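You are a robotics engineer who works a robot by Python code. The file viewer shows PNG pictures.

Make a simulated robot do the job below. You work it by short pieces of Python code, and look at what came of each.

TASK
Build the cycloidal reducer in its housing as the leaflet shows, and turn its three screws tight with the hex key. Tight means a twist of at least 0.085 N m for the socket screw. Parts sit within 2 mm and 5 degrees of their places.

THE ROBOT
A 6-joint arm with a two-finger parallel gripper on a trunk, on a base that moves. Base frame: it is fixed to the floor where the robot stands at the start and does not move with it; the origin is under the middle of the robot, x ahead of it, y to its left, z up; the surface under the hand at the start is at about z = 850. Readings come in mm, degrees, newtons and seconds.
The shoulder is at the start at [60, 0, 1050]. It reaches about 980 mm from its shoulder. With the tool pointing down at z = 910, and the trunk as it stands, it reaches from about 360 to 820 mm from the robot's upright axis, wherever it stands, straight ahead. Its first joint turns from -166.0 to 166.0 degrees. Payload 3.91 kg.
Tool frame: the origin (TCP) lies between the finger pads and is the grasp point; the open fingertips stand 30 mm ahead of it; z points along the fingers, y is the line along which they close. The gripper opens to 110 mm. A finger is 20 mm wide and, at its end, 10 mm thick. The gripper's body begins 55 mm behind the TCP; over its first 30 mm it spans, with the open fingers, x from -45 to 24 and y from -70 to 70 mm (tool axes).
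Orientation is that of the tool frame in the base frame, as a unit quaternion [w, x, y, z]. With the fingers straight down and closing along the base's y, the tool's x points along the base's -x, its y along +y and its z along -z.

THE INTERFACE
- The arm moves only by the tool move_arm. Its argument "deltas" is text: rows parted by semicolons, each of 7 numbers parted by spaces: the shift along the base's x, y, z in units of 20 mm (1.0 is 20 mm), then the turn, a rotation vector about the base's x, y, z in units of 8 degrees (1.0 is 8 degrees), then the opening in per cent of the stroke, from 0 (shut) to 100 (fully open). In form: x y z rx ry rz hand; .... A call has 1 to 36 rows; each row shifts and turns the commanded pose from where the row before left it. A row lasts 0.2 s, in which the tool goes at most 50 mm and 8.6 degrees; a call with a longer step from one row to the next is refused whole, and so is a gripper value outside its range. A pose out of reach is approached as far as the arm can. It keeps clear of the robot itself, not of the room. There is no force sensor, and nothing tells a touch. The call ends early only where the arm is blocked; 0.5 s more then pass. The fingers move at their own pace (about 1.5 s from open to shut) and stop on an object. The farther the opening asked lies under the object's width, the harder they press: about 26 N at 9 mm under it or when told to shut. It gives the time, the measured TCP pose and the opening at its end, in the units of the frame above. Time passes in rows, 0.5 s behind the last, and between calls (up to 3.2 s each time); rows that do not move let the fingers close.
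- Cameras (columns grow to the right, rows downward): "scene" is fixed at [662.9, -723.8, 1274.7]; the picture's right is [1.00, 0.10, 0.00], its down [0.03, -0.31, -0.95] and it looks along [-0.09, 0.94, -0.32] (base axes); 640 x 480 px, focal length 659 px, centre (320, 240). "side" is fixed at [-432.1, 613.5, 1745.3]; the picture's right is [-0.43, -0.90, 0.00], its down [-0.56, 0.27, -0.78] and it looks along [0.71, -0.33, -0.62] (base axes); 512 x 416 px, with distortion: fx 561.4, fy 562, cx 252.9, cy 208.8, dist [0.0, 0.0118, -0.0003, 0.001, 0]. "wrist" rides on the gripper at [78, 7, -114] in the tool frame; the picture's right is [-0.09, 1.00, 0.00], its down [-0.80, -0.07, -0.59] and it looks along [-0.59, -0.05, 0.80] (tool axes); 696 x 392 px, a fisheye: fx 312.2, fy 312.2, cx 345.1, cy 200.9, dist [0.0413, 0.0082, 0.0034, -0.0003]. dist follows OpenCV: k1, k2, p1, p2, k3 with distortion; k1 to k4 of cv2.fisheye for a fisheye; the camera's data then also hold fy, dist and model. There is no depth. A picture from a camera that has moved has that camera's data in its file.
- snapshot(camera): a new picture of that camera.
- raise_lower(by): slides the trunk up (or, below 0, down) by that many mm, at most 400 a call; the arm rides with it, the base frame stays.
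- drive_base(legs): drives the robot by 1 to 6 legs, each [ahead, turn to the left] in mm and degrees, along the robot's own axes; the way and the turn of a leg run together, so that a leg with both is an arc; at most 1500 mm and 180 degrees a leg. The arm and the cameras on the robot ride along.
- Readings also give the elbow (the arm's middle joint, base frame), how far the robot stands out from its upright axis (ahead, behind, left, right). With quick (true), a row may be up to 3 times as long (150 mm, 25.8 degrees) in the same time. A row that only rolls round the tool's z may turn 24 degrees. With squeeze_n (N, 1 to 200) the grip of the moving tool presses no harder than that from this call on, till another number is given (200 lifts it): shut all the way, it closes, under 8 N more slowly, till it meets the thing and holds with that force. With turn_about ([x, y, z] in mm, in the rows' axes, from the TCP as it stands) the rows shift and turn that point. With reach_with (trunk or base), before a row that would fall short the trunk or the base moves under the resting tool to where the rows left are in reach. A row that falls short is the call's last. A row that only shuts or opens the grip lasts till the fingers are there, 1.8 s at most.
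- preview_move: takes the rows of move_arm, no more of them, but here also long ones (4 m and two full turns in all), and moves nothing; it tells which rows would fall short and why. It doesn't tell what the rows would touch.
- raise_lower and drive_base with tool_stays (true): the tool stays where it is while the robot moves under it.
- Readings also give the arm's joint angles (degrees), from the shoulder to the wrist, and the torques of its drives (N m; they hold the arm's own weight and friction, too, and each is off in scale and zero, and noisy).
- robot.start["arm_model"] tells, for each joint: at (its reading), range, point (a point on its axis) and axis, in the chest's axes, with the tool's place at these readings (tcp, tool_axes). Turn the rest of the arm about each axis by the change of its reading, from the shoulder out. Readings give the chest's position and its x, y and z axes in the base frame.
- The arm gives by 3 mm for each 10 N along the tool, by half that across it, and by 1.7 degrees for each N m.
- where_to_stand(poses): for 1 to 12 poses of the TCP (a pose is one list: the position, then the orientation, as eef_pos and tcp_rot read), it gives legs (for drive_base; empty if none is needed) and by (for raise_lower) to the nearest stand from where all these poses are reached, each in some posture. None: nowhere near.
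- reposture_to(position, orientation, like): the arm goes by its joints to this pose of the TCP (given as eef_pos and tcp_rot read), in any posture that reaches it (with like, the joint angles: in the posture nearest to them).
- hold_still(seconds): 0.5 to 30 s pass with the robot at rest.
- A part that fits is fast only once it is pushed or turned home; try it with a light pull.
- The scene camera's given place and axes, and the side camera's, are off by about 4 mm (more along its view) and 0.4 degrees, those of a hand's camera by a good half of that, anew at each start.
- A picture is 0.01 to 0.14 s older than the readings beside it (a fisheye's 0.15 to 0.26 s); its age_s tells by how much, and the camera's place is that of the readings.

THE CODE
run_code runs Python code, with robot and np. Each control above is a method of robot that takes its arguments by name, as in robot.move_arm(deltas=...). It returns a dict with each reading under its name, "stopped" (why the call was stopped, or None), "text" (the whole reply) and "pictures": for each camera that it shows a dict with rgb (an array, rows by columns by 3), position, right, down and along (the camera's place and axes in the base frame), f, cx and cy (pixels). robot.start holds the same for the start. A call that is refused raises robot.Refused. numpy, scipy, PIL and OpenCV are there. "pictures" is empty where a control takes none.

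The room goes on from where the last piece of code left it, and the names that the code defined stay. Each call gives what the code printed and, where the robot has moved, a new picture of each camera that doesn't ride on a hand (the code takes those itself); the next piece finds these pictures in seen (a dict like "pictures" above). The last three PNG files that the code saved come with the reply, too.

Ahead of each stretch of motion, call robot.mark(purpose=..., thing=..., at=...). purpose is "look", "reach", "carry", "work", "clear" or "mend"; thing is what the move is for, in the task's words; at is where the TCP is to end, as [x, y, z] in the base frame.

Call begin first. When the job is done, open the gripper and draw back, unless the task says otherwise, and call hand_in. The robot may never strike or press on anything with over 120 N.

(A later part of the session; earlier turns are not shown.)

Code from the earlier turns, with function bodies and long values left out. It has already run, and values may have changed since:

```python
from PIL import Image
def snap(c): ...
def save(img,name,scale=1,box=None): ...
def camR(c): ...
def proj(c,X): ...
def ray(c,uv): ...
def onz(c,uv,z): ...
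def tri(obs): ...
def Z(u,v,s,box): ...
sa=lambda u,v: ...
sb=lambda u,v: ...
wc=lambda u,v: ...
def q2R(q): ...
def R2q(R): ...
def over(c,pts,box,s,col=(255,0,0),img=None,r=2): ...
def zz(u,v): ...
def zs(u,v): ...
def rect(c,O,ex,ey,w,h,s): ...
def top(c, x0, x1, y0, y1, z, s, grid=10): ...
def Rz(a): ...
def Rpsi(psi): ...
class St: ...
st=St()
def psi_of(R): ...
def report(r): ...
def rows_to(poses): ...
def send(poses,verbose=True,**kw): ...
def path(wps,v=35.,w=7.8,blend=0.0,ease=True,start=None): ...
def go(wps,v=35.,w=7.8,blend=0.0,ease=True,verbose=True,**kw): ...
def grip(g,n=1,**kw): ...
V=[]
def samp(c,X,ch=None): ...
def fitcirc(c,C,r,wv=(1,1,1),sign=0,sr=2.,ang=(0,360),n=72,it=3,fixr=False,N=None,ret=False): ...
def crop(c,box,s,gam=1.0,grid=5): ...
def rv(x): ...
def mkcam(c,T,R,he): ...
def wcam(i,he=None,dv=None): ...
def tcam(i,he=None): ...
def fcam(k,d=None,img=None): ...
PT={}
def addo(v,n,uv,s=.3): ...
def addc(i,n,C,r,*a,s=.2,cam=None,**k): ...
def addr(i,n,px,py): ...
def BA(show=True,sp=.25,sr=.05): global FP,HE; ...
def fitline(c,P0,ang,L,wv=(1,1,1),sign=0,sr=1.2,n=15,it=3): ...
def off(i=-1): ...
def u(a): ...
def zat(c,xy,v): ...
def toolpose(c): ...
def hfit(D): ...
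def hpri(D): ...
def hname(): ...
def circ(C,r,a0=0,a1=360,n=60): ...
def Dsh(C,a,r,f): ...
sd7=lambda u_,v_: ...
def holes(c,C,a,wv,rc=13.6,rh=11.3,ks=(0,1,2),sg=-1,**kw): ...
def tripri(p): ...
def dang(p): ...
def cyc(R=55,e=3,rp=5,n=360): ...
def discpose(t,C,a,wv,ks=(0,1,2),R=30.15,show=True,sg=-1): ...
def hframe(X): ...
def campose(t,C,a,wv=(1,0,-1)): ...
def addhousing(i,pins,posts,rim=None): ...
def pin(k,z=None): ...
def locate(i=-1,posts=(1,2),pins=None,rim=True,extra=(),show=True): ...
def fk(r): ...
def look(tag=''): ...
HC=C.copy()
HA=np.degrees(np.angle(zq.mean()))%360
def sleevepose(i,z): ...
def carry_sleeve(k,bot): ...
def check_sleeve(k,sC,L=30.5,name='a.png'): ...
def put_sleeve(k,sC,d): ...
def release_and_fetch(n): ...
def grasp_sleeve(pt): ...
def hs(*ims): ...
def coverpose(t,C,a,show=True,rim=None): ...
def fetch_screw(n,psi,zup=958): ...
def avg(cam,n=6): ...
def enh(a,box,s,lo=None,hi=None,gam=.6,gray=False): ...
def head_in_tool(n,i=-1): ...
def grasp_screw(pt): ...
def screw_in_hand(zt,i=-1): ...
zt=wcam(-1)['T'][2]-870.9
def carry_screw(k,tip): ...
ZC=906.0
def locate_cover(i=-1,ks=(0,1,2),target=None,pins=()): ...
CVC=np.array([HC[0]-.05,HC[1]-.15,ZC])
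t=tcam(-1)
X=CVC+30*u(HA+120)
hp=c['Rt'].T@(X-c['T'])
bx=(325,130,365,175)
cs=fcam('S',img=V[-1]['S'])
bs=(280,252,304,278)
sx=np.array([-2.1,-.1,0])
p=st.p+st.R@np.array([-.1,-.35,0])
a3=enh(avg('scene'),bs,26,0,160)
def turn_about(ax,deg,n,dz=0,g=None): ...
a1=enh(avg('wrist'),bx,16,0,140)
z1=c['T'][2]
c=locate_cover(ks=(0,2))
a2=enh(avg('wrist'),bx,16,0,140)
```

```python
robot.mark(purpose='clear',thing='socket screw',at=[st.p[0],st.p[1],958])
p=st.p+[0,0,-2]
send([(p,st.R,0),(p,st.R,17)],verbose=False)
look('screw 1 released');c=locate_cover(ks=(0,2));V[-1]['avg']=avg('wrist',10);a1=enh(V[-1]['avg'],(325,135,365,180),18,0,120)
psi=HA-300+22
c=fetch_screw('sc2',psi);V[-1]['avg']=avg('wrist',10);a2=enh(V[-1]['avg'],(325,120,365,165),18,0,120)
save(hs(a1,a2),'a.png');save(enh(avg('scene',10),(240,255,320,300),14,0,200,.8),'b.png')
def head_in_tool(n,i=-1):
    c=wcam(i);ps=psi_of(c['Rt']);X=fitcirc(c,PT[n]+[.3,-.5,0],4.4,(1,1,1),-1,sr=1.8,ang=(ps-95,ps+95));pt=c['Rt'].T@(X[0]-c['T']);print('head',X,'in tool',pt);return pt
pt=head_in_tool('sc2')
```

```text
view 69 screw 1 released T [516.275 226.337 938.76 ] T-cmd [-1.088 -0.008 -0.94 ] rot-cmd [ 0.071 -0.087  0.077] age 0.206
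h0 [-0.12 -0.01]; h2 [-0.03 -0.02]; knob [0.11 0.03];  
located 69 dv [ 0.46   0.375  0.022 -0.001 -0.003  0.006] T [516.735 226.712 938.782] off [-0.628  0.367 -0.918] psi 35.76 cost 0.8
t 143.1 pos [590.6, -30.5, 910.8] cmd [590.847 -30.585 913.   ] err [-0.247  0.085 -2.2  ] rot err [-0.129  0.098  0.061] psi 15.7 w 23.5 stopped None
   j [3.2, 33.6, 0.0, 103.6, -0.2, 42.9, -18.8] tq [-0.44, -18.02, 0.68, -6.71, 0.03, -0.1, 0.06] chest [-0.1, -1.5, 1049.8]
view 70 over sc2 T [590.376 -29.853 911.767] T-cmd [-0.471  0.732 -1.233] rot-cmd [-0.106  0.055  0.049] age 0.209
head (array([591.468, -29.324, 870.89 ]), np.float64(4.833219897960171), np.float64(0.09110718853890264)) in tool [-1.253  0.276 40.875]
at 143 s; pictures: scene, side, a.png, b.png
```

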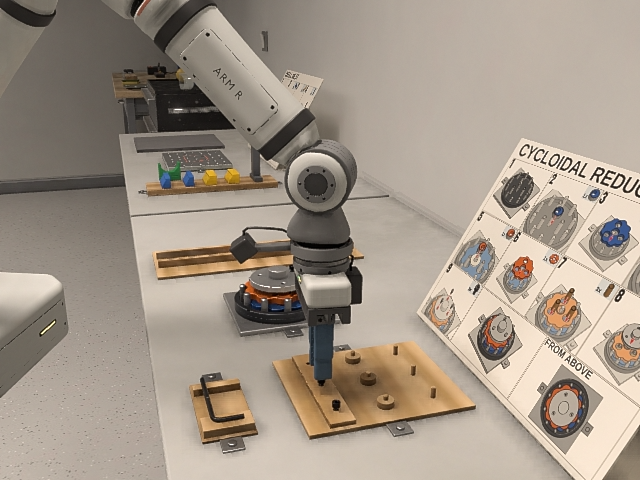

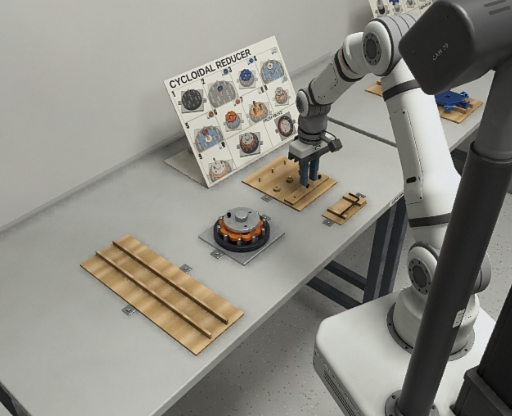

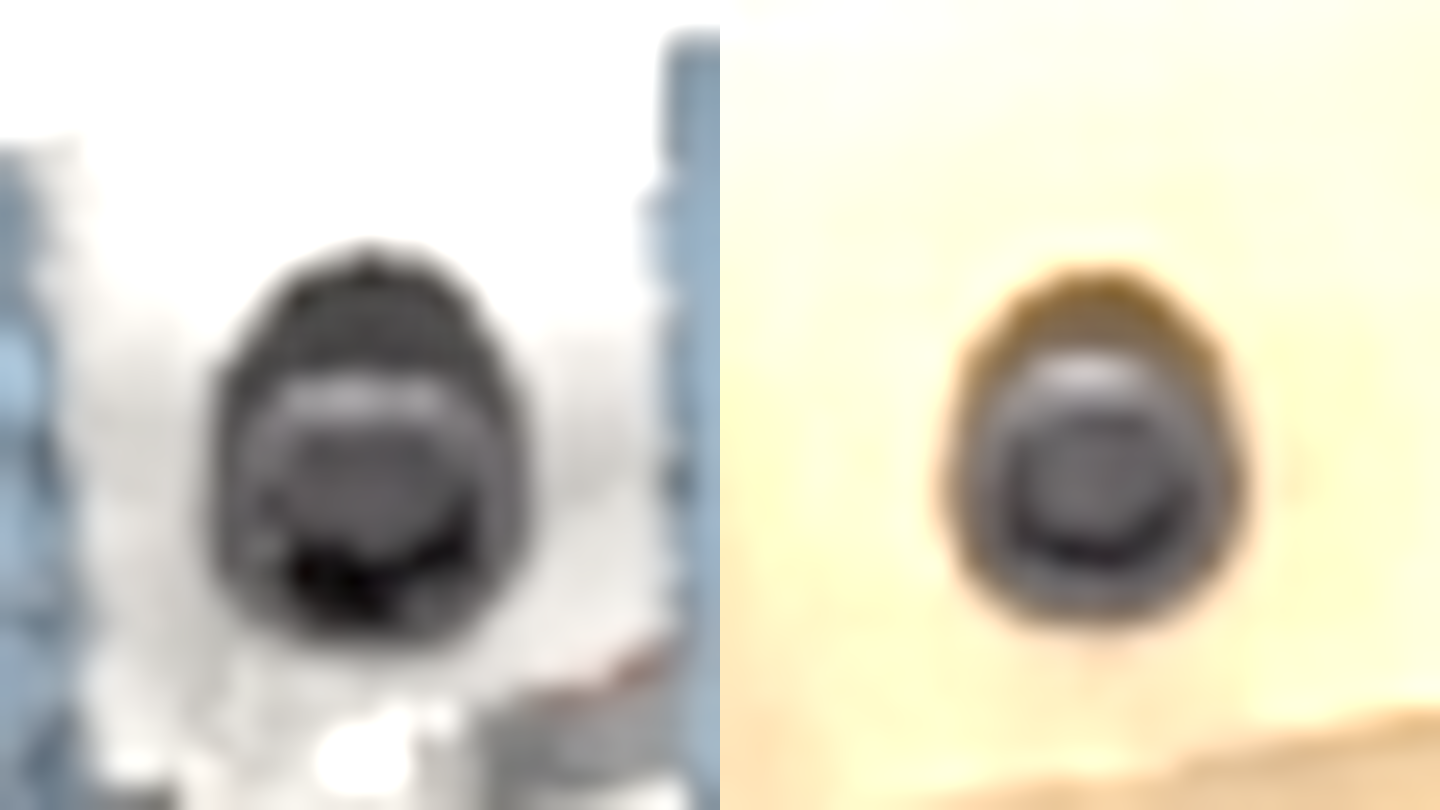

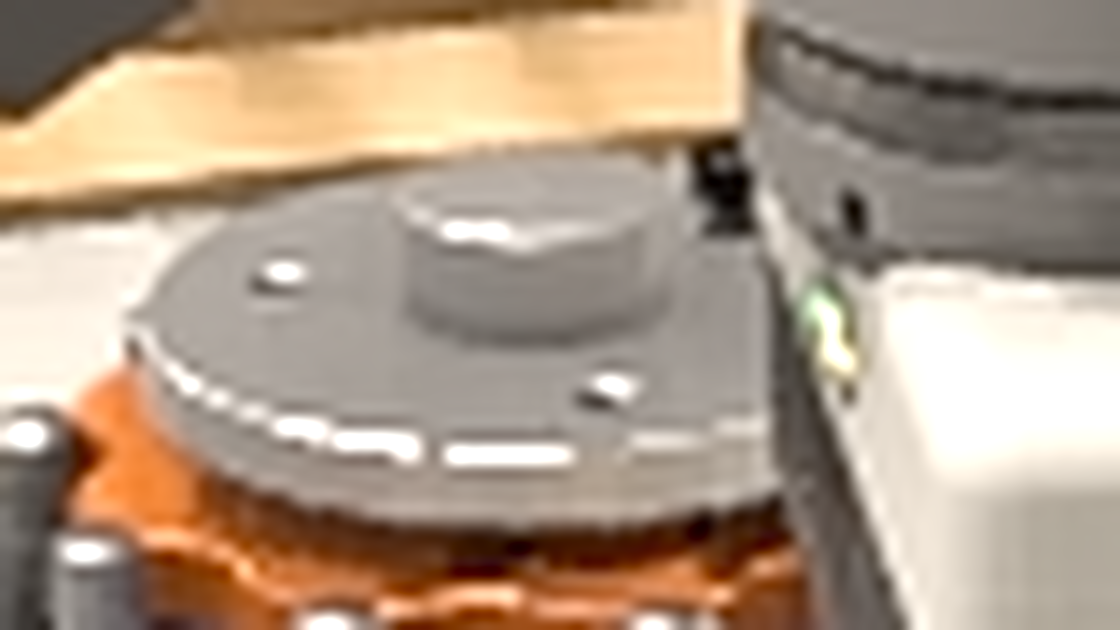

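```python
grasp_screw(pt*[0,1,1]+[-.6,0,0]);Image.open('a.png').save('b.png')
zt=wcam(-1)['T'][2]-870.9;a,b=screw_in_hand(zt);x0=a[0]-.3
OFF=np.array([-.6,.6,-.7]);tip=np.array([x0,0,zt+15.7]);r=carry_screw(2,tip)
def check_screw(k,ks,pins=()):
    global hp
    look('screw over P%d'%k);V[-1]['avg']=avg('wrist');c=locate_cover(ks=ks,target=k,pins=pins);t=tcam(-1)
    X=CVC+30*u(HA+120*k);hp=c['Rt'].T@(X-c['T']);print('hole in tool',hp,'tip',tip)
    a1=enh(V[-1]['avg'],bx,16,0,140);a2=a1.copy()
    over(t,circ(hp,3.45,n=24),bx,16,img=a2,r=1.5);over(t,np.vstack([circ([x0,0,zt],4.5,n=24),circ([x0,0,zt+6],4.5,-90,90,n=12),circ([x0,0,zt+15.7],2.4,-90,90,n=12)]),bx,16,(0,255,0),img=a2,r=1.5)
    cs=fcam('S',img=V[-1]['S']);uv=proj(cs,X)[0].astype(int);bs=(uv[0]-12,uv[1]-18,uv[0]+12,uv[1]+8);a3=enh(avg('scene'),bs,26,0,160);over(cs,[c['T']+c['Rt']@[x0,0,zt+k_] for k_ in(0,6,15.7)]+[X],bs,26,img=a3)
    save(hs(a1,a2,a3),'a.png')
def locate_cover(i=-1,ks=(0,1,2),target=None,pins=(),knob=True):
    c=wcam(i);ps=psi_of(c['Rt']);ex_=[]
    for k in ks:
        X=CVC+30*u(HA+120*k);X[2]=ZC
        kw=dict(sr=1.5) if k!=target else dict(sr=1.2,ang=(ps+100,ps+260),fixr=True)
        ex_.append(('h%d'%k,X,3.45,(1,1,1),-1,kw,.25))
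    if knob: ex_.append(('knob',np.array([*CVC[:2],ZC]),15.,(1,1,1),-1,dict(sr=1.5,ang=(ps+125,ps+235),fixr=True),.3))
    return locate(i,posts=(),pins=pins,rim=False,extra=ex_)
check_screw(2,(0,2),pins=(6,7,8))
```

```text
t 145.0 pos [591.2, -29.3, 895.7] cmd [591.35  -30.157 896.833] err [-0.15   0.857 -1.133] rot err [-0.145  0.211  0.061] psi 15.7 w 8.6 stopped None
   j [3.2, 35.1, 0.0, 103.9, -0.2, 41.1, -18.8] tq [0.05, -18.47, 0.84, -6.57, 0.12, 0.0, 0.02] chest [-0.1, -1.5, 1049.8]
view 71 screw gripped T [590.917 -29.369 896.158] T-cmd [-0.433  0.788 -0.675] rot-cmd [-0.094  0.12   0.064] age 0.211
head top (array([-0.973,  0.007, 25.258]), 4.75, np.float64(0.10260925709074023)) head bottom (array([-0.62 ,  0.043, 31.258]), 4.75, np.float64(0.2559752662633701))
t 148.5 pos [469.9, 207.5, 950.9] cmd [469.714 206.025 951.158] err [ 0.186  1.475 -0.258] rot err [-0.145  0.211  0.061] psi 15.7 w 8.6 stopped None
   j [-26.9, 22.0, 0.0, 116.3, -0.1, 41.9, 11.2] tq [0.27, -14.6, 0.85, -6.5, 0.2, -0.11, -0.01] chest [-0.1, -1.4, 1049.8]
view 72 screw over P2 T [469.637 207.582 950.756] T-cmd [-0.077  1.557 -0.402] rot-cmd [-0.073  0.137  0.066] age 0.198
pin6 [0.17 0.04]; pin7 [ 0.04 -0.07]; pin8 [ 0.1  -0.45]; h0 [-0.25 -0.03]; h2 [-0.03  0.25];  
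located 72 dv [-0.56   0.482 -0.103  0.01  -0.002  0.012] T [469.077 208.064 950.653] off [-0.638  2.039 -0.505] psi 15.76 cost 3.7
hole in tool [-0.966 -1.492 44.651] tip [-1.273  0.    40.958]
at 148 s; pictures: scene, side, b.png, a.png
```

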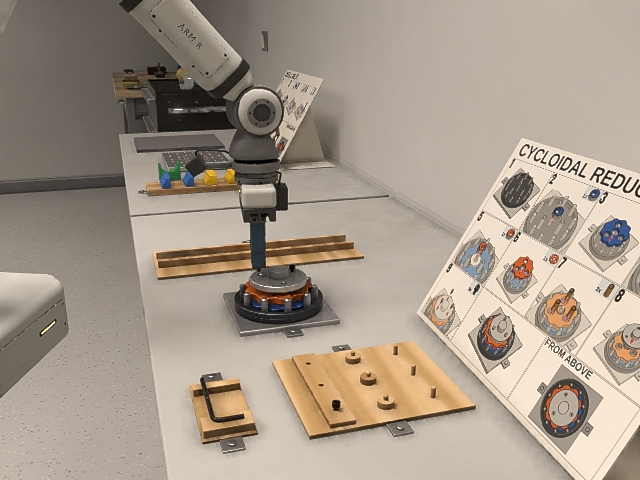

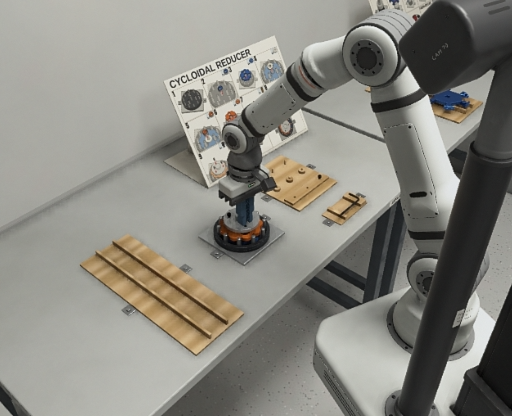

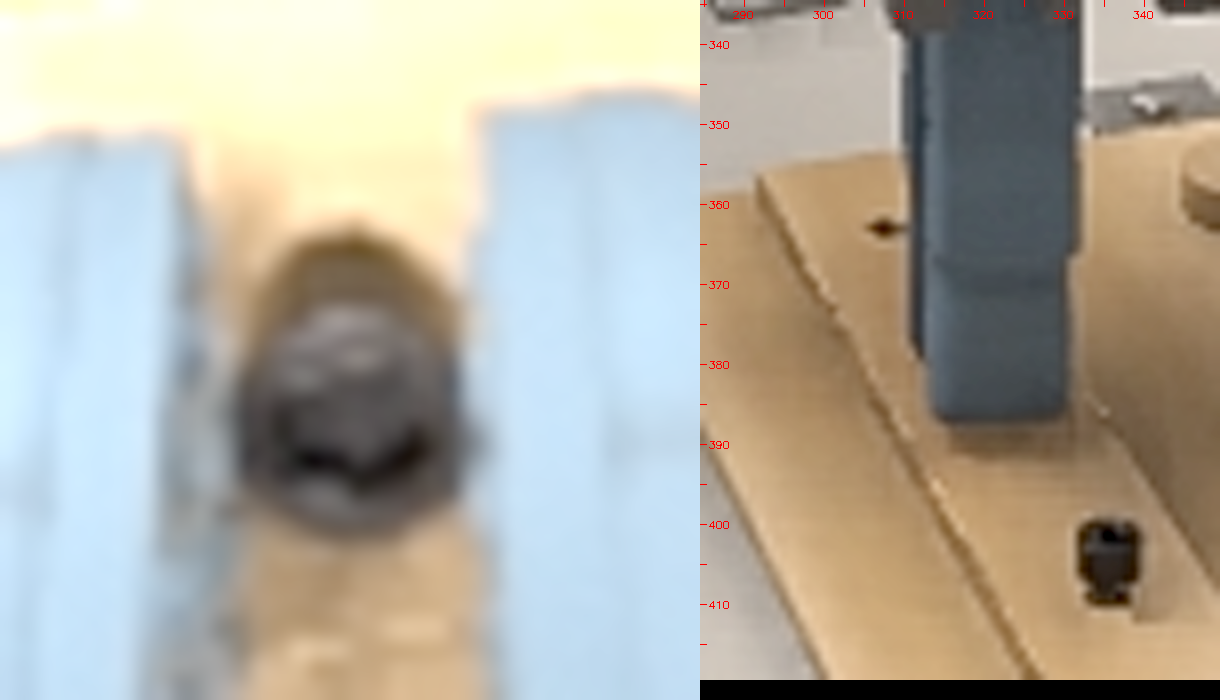

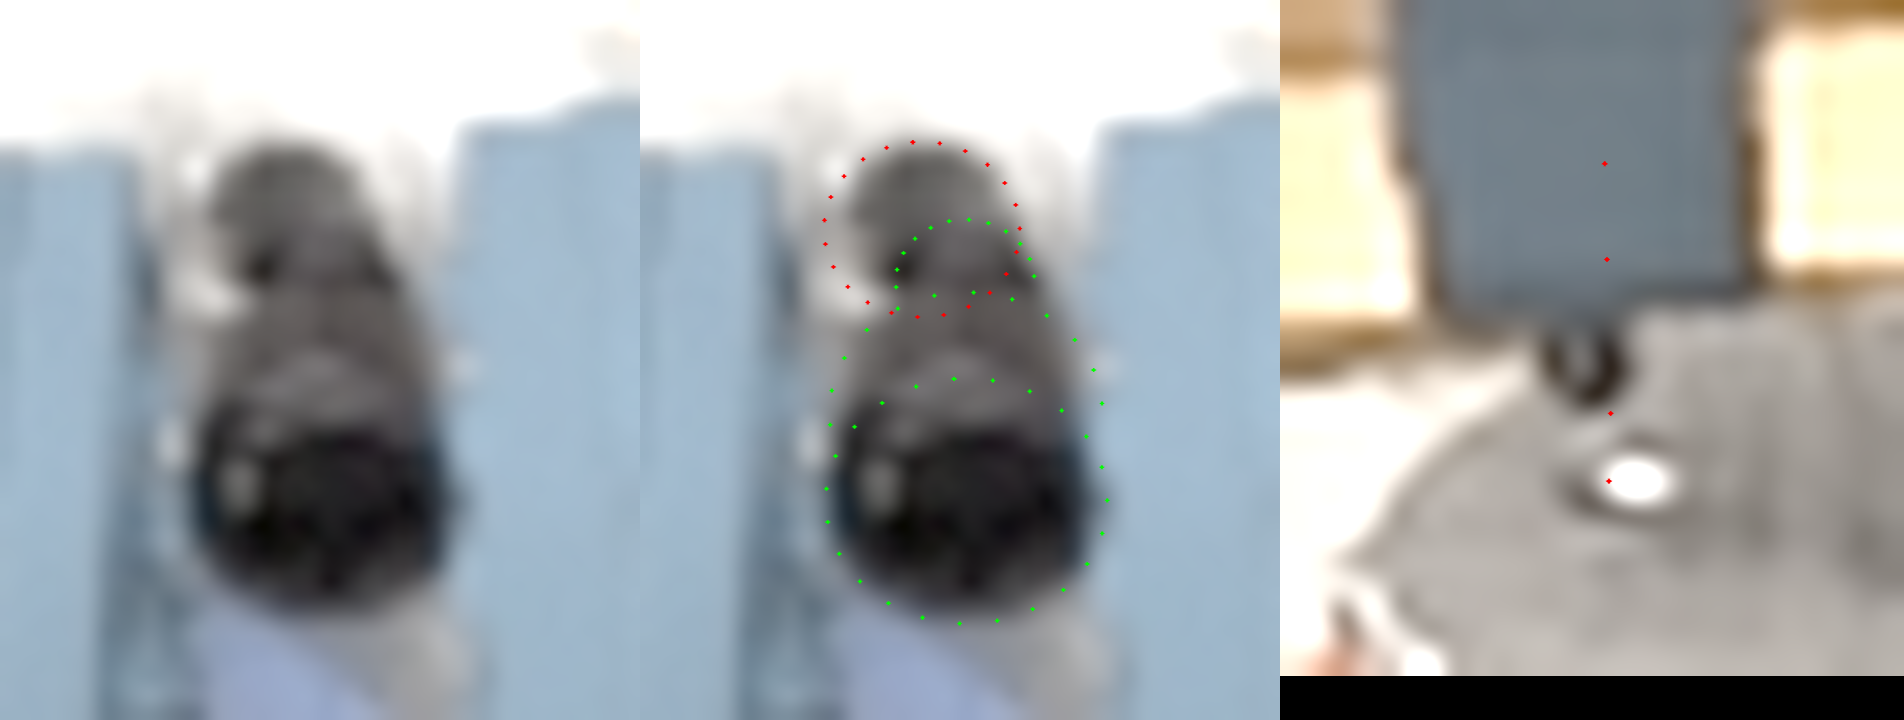

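```python
p=st.p+st.R@np.array([-.55,-1.25,0])
r=go([(p+[0,0,-1.5],None,0)],v=1.5)
check_screw(2,(0,2),pins=(6,7,8))
```

```text
t 149.3 pos [471.1, 205.1, 949.7] cmd [470.581 204.971 949.658] err [0.519 0.129 0.042] rot err [-0.129  0.098  0.061] psi 15.7 w 8.6 stopped None
   j [-26.6, 22.2, 0.0, 116.3, -0.1, 41.7, 10.9] tq [0.11, -14.19, 0.64, -6.99, 0.09, -0.13, 0.04] chest [-0.3, -1.4, 1049.8]
view 73 screw over P2 T [470.146 205.644 949.311] T-cmd [-0.435  0.673 -0.347] rot-cmd [-0.092  0.104  0.079] age 0.215
pin6 [0.15 0.06]; pin7 [-0.01 -0.11]; pin8 [-0.01 -0.13]; h0 [-0.2   0.04]; h2 [-0.04  0.22];  
located 73 dv [ 0.152  0.379 -0.181  0.006 -0.008  0.013] T [470.298 206.023 949.13 ] off [-0.284  1.053 -0.528] psi 15.77 cost 2.4
hole in tool [-0.318  0.827 43.129] tip [-1.273  0.    40.958]
at 149 s; pictures: scene, side, a.png
```

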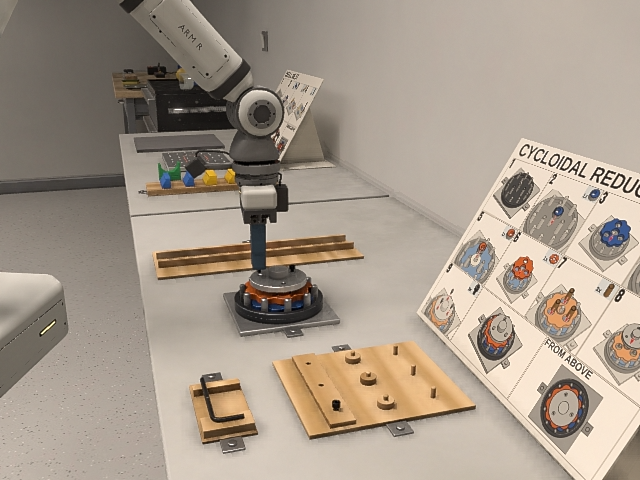

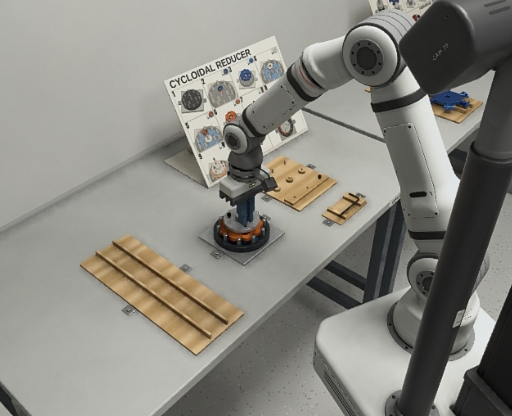

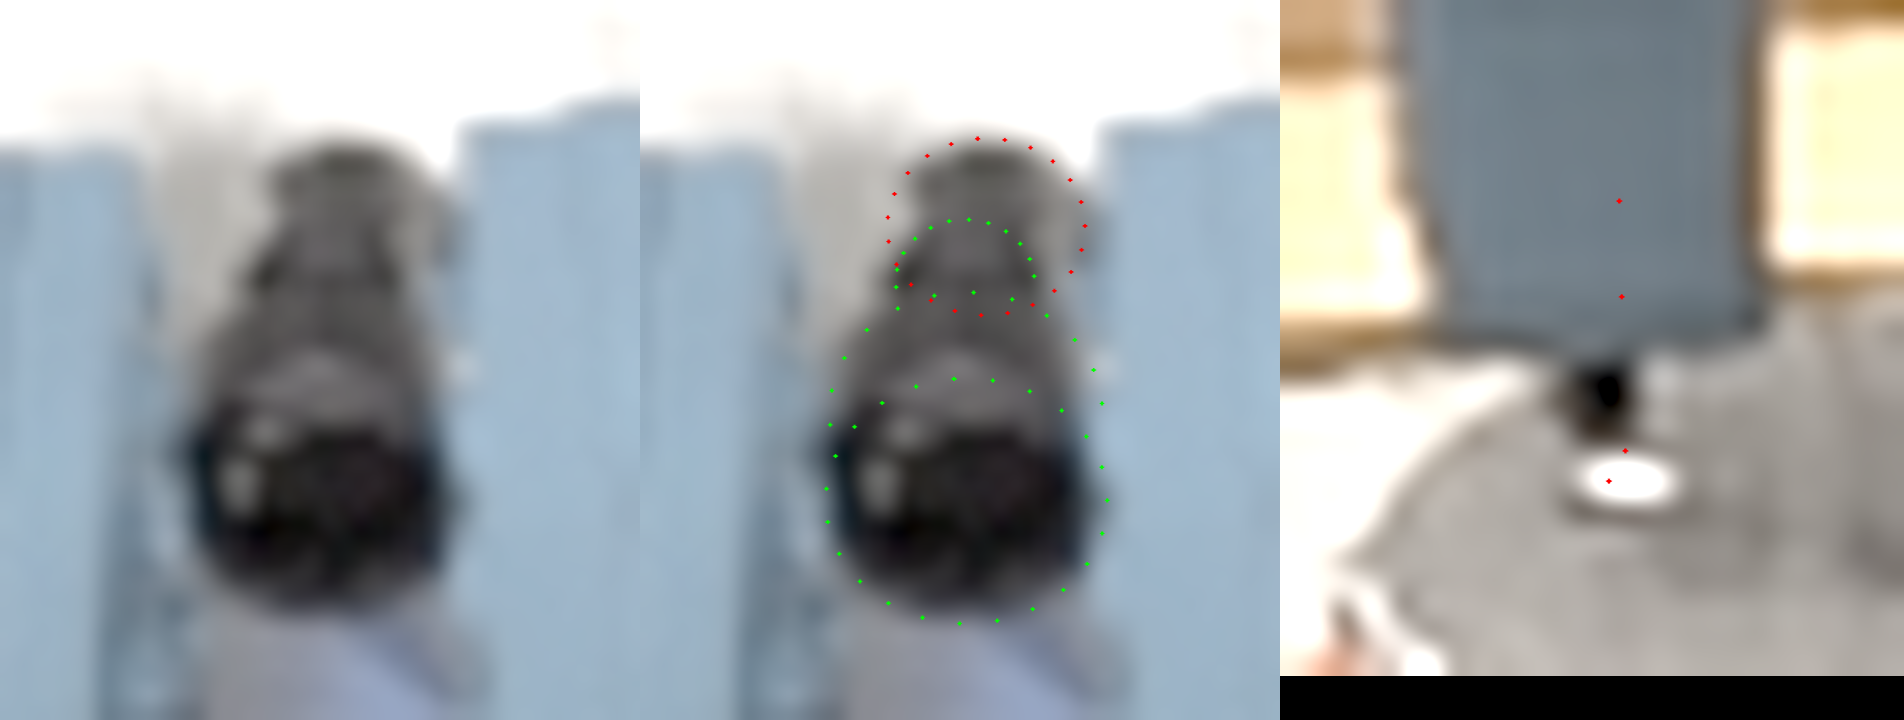

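```python
def seat_screw(d,sx,deg,ks,pins=()):
    p=st.p+st.R@np.array([d[0],d[1],0]);zc=899.5+tip[2]-.2
    r=go([(p+[0,0,-1.5],None,0,1.5),([p[0],p[1],zc-1.3],None,0,3)])
    look('screw in hole');c=locate_cover(ks=ks,pins=pins,knob=False);a0=enh(avg('wrist'),bx,14,0,140);print('head top z',c['T'][2]-zt)
    if c['T'][2]-zt>916.5: save(a0,'a.png');return False
    robot.mark(purpose='work',thing='start the screw in its thread',at=list(st.p))
    r=send(turn_about(sx,deg,int(np.ceil(abs(deg)/7.5)),dz=-.3))
    look('screw started');c=locate_cover(ks=ks,pins=pins,knob=False);a1=enh(avg('wrist'),bx,14,0,140);z1=c['T'][2]
    r=go([(st.p+[0,0,4.5],None,0)],v=2)
    look('screw pulled');c=locate_cover(ks=ks,pins=pins,knob=False);a2=enh(avg('wrist'),bx,14,0,140);print('rise',c['T'][2]-z1)
    save(hs(a0,a1,a2),'a.png');return c['T'][2]-z1<1.5
print(seat_screw((0,.6),np.array([-.7,0,0]),-48,(),pins=(6,7,8)))
```

```text
t 150.8 pos [470.9, 206.1, 939.9] cmd [470.419 205.548 938.958] err [0.481 0.552 0.942] rot err [-0.016  0.113  0.061] psi 15.7 w 8.6 stopped None
   j [-26.7, 23.2, 0.0, 116.6, 0.0, 40.4, 10.9] tq [0.74, -12.24, 0.74, -5.08, 0.05, -0.15, 0.0] chest [-0.5, -1.4, 1050.0]
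view 74 screw in hole T [470.281 206.669 939.319] T-cmd [-0.138  1.121  0.361] rot-cmd [-0.048  0.104  0.057] age 0.217
pin6 [ 0.06 -0.08]; pin7 [-0.13  0.13];  
located 74 dv [ 0.21   0.085  0.194 -0.    -0.     0.021] T [470.491 206.754 939.512] off [0.072 1.206 0.554] psi 15.76 cost 0.8
head top z 914.2541241022774
t 152.7 pos [470.8, 206.5, 939.7] cmd [470.502 206.112 938.658] err [0.298 0.388 1.042] rot err [ 0.11  -0.032  0.161] psi -32.2 w 8.6 stopped None
   j [-26.7, 23.1, 0.0, 116.7, 0.0, 40.1, 58.9] tq [1.07, -13.32, 0.91, -3.91, 0.03, 0.42, 0.08] chest [-0.2, -1.3, 1049.9]
view 75 screw started T [470.352 206.668 939.663] T-cmd [-0.15   0.556  1.004] rot-cmd [ 0.036 -0.047  0.11 ] age 0.202
pin6 [ 0.33 -0.09]; pin7 [-0.1   0.13]; pin8 [-0.51 -0.2 ];  
located 75 dv [-0.07   0.495 -0.099 -0.012  0.     0.167] T [470.282 207.163 939.564] off [-0.219  1.051  0.906] psi -32.04 cost 7.5
t 153.9 pos [470.8, 206.5, 939.7] cmd [470.502 206.112 943.158] err [ 0.298  0.388 -3.458] rot err [ 0.078 -0.142 -0.091] psi -32.4 w 8.6 stopped None
   j [-26.7, 23.0, 0.0, 116.8, 0.0, 40.1, 59.1] tq [-0.63, -16.85, 0.85, -6.91, 0.22, 0.78, 0.02] chest [1.3, 0.4, 1049.7]
view 76 screw pulled T [470.245 206.636 940.431] T-cmd [-0.256  0.525 -2.728] rot-cmd [ 0.031 -0.073 -0.067] age 0.22
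pin6 [0.1  0.01]; pin7 [-0.05  0.08];  
located 76 dv [-0.063  0.914 -0.146  0.005 -0.     0.014] T [470.183 207.551 940.285] off [-0.319  1.439 -2.874] psi -32.37 cost 1.1
rise 0.7206394875676096
True
at 154 s; pictures: scene, side, a.png
```

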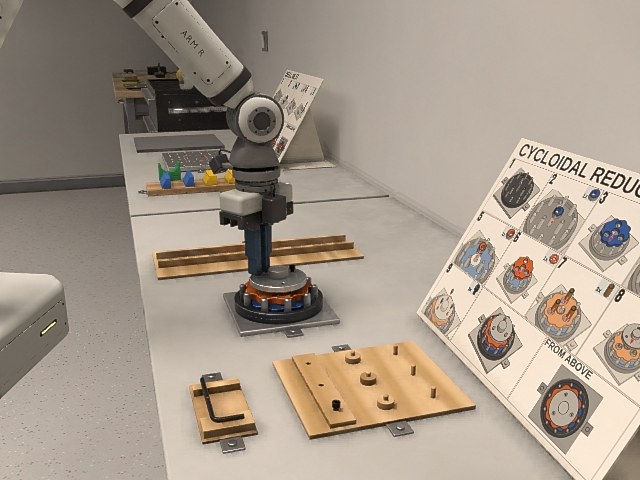

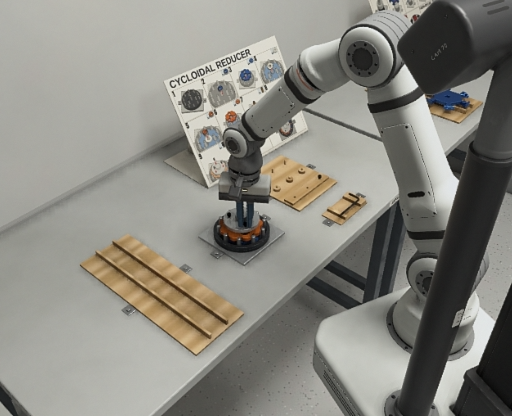

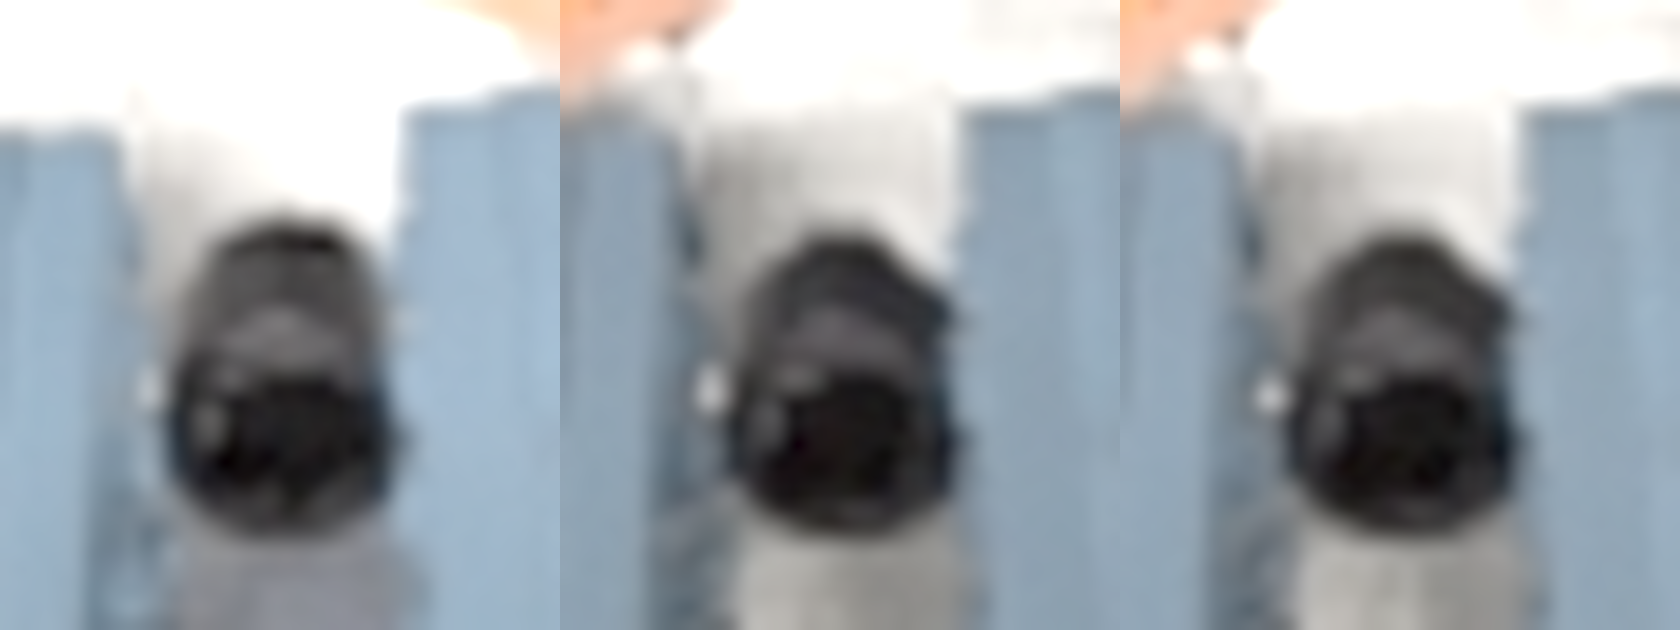

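```python
robot.mark(purpose='clear',thing='socket screw',at=[st.p[0],st.p[1],958])
p=st.p+[0,0,-2.5]
send([(p,st.R,0),(p,st.R,17)],verbose=False)
look('screw 2 released');c=locate_cover(ks=(),pins=(6,7,8),knob=False);V[-1]['avg']=avg('wrist',10);a1=enh(V[-1]['avg'],(325,135,365,180),18,0,120)
psi=HA-360+22
c=fetch_screw('sc3',psi);V[-1]['avg']=avg('wrist',10);a2=enh(V[-1]['avg'],(325,120,365,165),18,0,120)
save(hs(a1,a2),'c.png');save(V[-1],'b.png',2)
pt=head_in_tool('sc3')
```

```text
view 77 screw 2 released T [468.892 206.938 940.726] T-cmd [-1.61   0.826  0.068] rot-cmd [-0.012 -0.142 -0.073] age 0.221
pin6 [0.09 0.07]; pin7 [-0.13 -0.08]; pin8 [-0.13 -0.17];  
located 77 dv [ 0.707  0.536 -0.318  0.006 -0.009  0.035] T [469.599 207.474 940.408] off [-0.902  1.362 -0.25 ] psi -32.36 cost 2.0
t 158.0 pos [612.8, -80.8, 913.9] cmd [612.548 -80.992 913.   ] err [0.252 0.192 0.9  ] rot err [0.149 0.063 0.014] psi -44.3 w 23.8 stopped None
   j [8.5, 36.3, 0.0, 98.0, 0.3, 45.8, 35.5] tq [-0.28, -19.44, 0.84, -6.91, 0.05, -0.15, 0.09] chest [1.2, 1.1, 1049.0]
view 78 over sc3 T [612.244 -81.159 913.494] T-cmd [-0.304 -0.167  0.494] rot-cmd [0.147 0.028 0.074] age 0.208
head (array([613.288, -80.396, 870.906]), np.float64(4.82481286135381), np.float64(0.0672963025722356)) in tool [-0.307  1.211 42.589]
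at 158 s; pictures: scene, side, c.png, b.png
```

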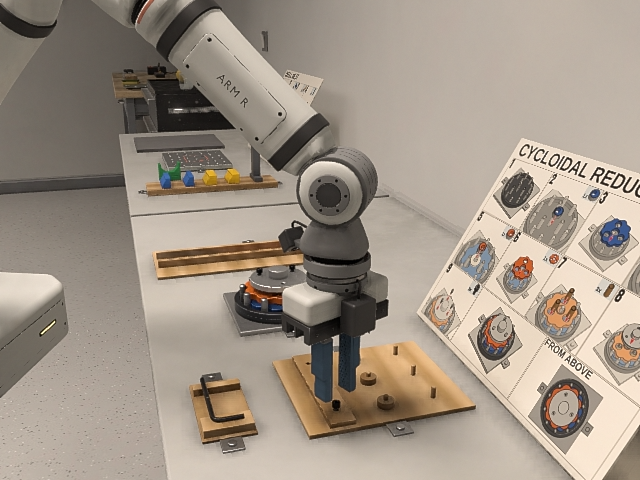

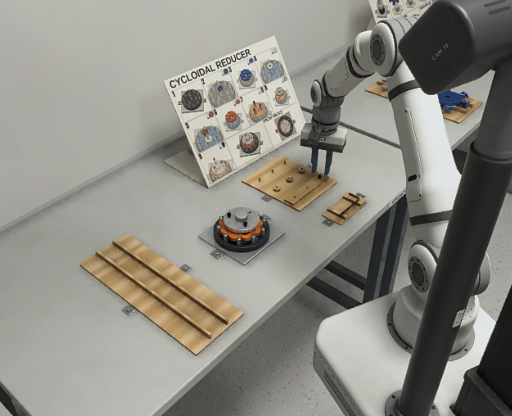

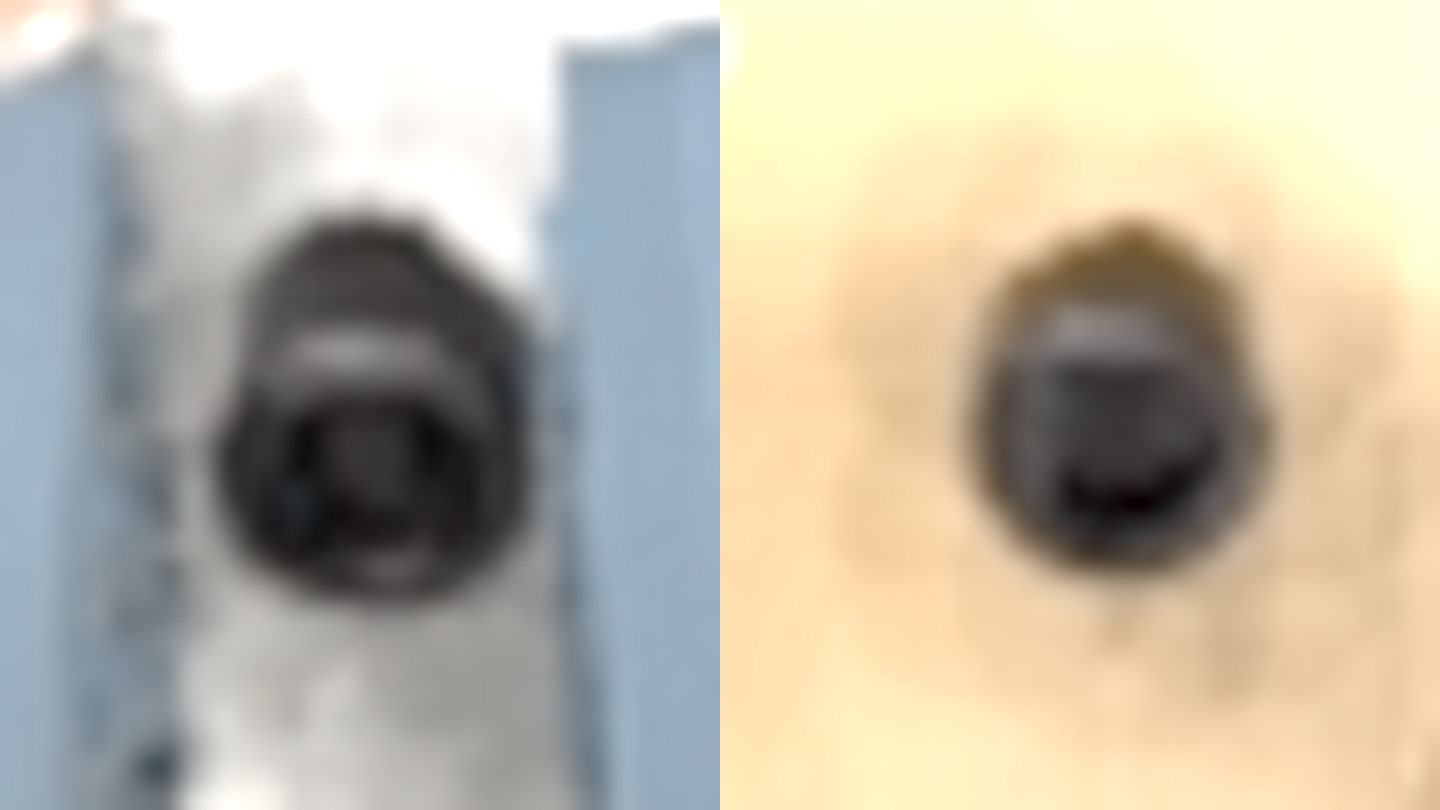

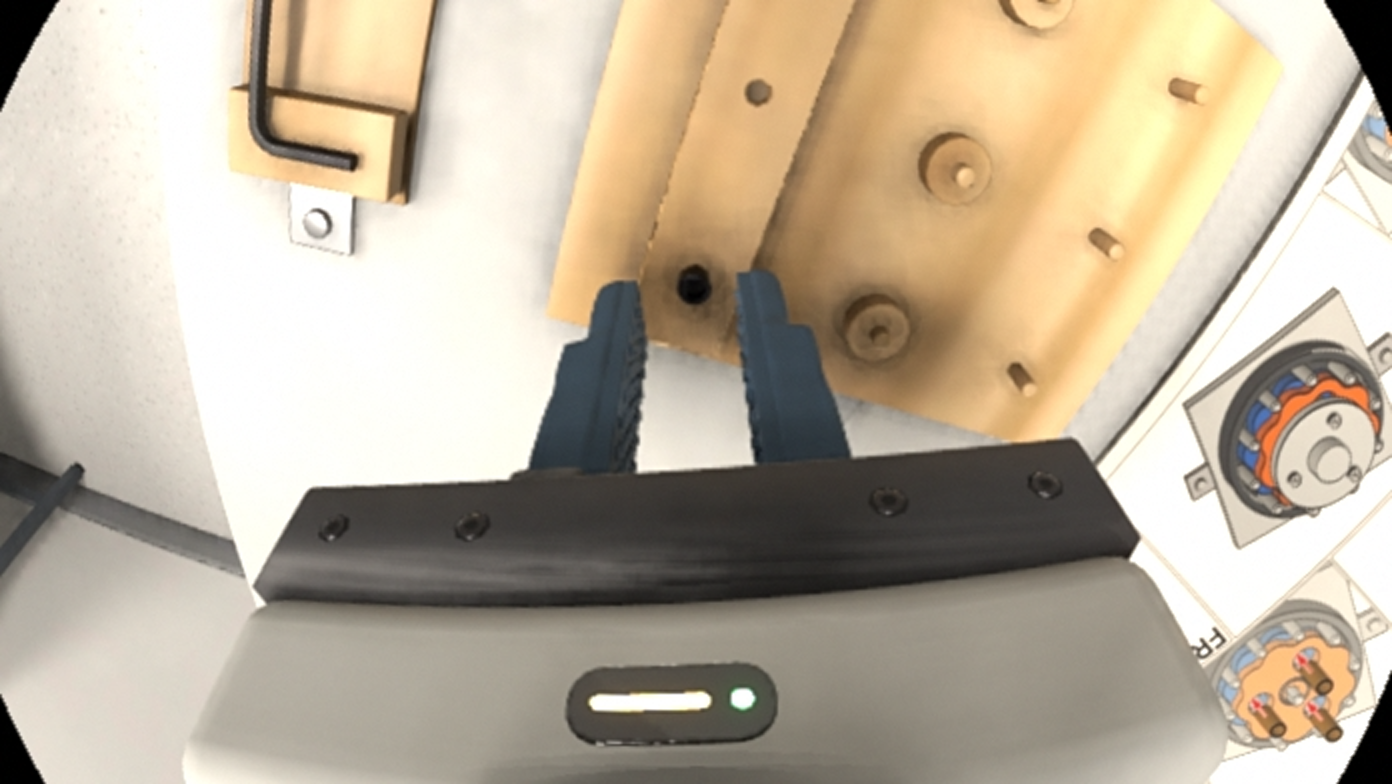

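```python
print(st.p, st.g, psi_of(st.R), pt)
```

```text
[612.548 -80.992 913.   ] 24 -44.31907016985793 [-0.307  1.211 42.589]
at 158 s; pictures: none, as the robot has not moved
```

```python
grasp_screw(pt-np.array([.6,0.2,0]))
zt=wcam(-1)['T'][2]-870.9; a,b=screw_in_hand(zt); print(zt, st.last['gripper_width'])
```

```text
t 159.8 pos [614.0, -81.1, 894.2] cmd [613.903 -80.902 895.106] err [ 0.097 -0.198 -0.906] rot err [0.149 0.063 0.014] psi -44.3 w 8.9 stopped None
   j [8.4, 38.1, 0.0, 98.2, 0.3, 43.8, 35.6] tq [-0.06, -19.62, 0.84, -6.8, 0.15, -0.03, 0.05] chest [1.3, 1.0, 1048.9]
view 79 screw gripped T [613.498 -80.421 894.606] T-cmd [-0.405  0.481 -0.499] rot-cmd [0.159 0.055 0.079] age 0.193
head top (array([-0.49 , -0.206, 23.706]), 4.75, np.float64(0.16546701250466678)) head bottom (array([-0.205,  0.563, 29.706]), 4.75, np.float64(0.2893270477567952))
23.706219593086303 8.9
at 160 s; pictures: scene, side, a.png
```

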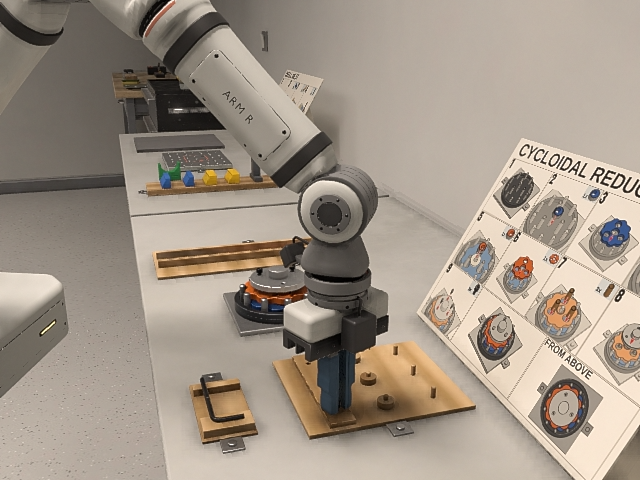

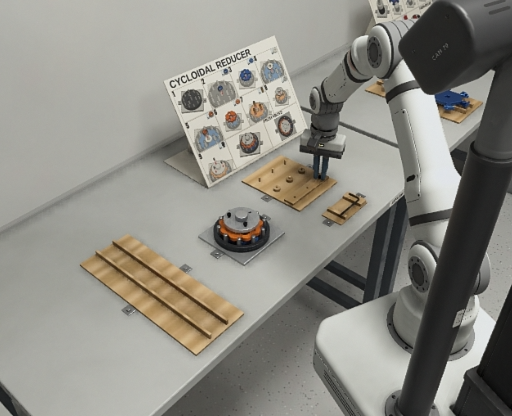

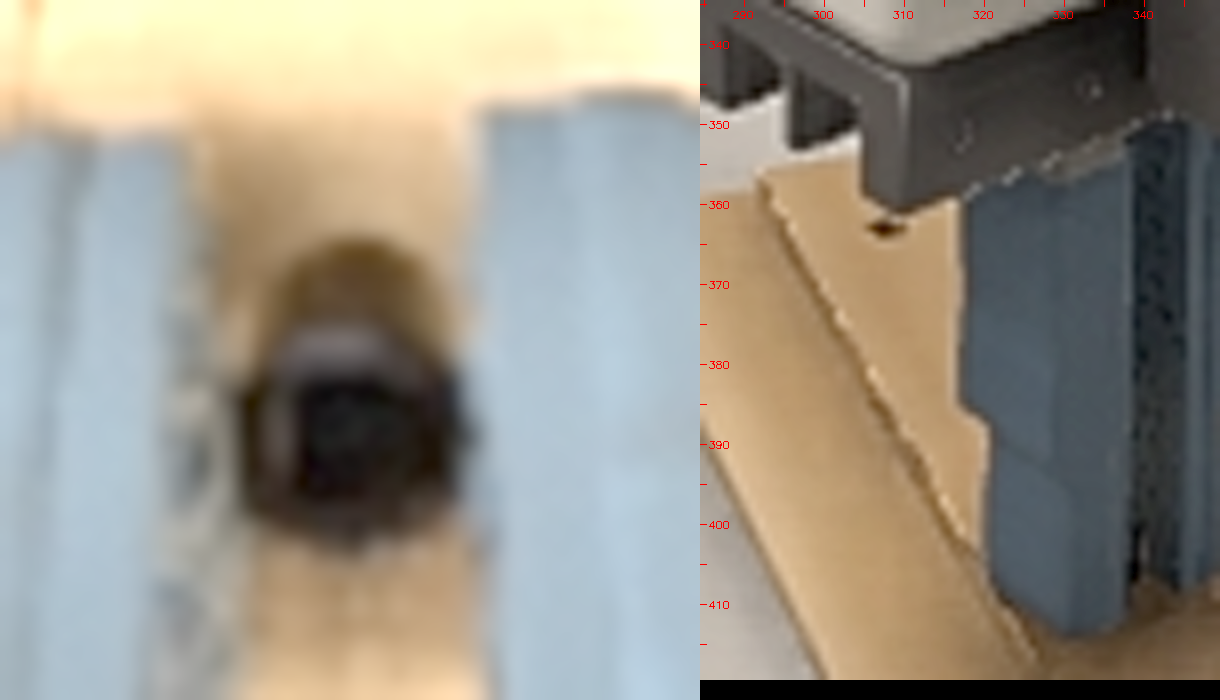

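```python
print('OFF prev',OFF,'bx',bx)
for i in range(64,80):
    c=wcam(i);print(i,V[i]['tag'],np.round(c['T']-V[i]['cp'],2),round(psi_of(c['Rt']),1))
x0=a[0]-.3; tip=np.array([x0,0,zt+15.7]); print(tip)
```

```text
OFF prev [-0.6  0.6 -0.7] bx (325, 130, 365, 175)
64 screw gripped [-1.57  0.94 -1.26] 78.6
65 screw over P1 [-1.18  0.33  0.15] 78.5
66 screw in hole [-0.7   0.84  1.2 ] 78.5
67 screw started [ 0.85 -1.3   1.02] 36.3
68 screw pulled [-0.59  0.38 -2.45] 35.7
69 screw 1 released [-0.63  0.37 -0.92] 35.8
70 over sc2 [-0.47  0.73 -1.23] 15.7
71 screw gripped [-0.43  0.79 -0.67] 15.7
72 screw over P2 [-0.64  2.04 -0.51] 15.8
73 screw over P2 [-0.28  1.05 -0.53] 15.8
74 screw in hole [0.07 1.21 0.55] 15.8
75 screw started [-0.22  1.05  0.91] -32.0
76 screw pulled [-0.32  1.44 -2.87] -32.4
77 screw 2 released [-0.9   1.36 -0.25] -32.4
78 over sc3 [-0.3  -0.17  0.49] -44.2
79 screw gripped [-0.41  0.48 -0.5 ] -44.2
[-0.79   0.    39.406]
at 160 s; pictures: none, as the robot has not moved
```

```python
OFF=np.array([-.6,1.1,-.4])
carry_screw(0,tip)
check_screw(0,(0,))
```

```text
t 163.5 pos [512.2, 175.9, 948.7] cmd [512.24  175.618 949.306] err [-0.04   0.282 -0.606] rot err [0.149 0.063 0.014] psi -44.3 w 8.9 stopped None
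   j [-21.2, 25.0, 0.0, 111.6, 0.4, 43.4, 65.2] tq [-0.44, -15.39, 0.95, -7.18, 0.14, -0.14, 0.09] chest [1.2, 1.0, 1048.9]
view 80 screw over P0 T [511.904 176.537 948.98 ] T-cmd [-0.336  0.919 -0.326] rot-cmd [0.186 0.067 0.056] age 0.213
knob [ 0.05 -0.03];  
located 80 dv [-0.936  0.403 -0.14   0.002  0.007  0.006] T [510.968 176.94  948.84 ] off [-1.273  1.322 -0.467] psi -44.26 cost 1.1
hole in tool [-1.612  0.152 42.835] tip [-0.79   0.    39.406]
at 163 s; pictures: scene, side, a.png
```

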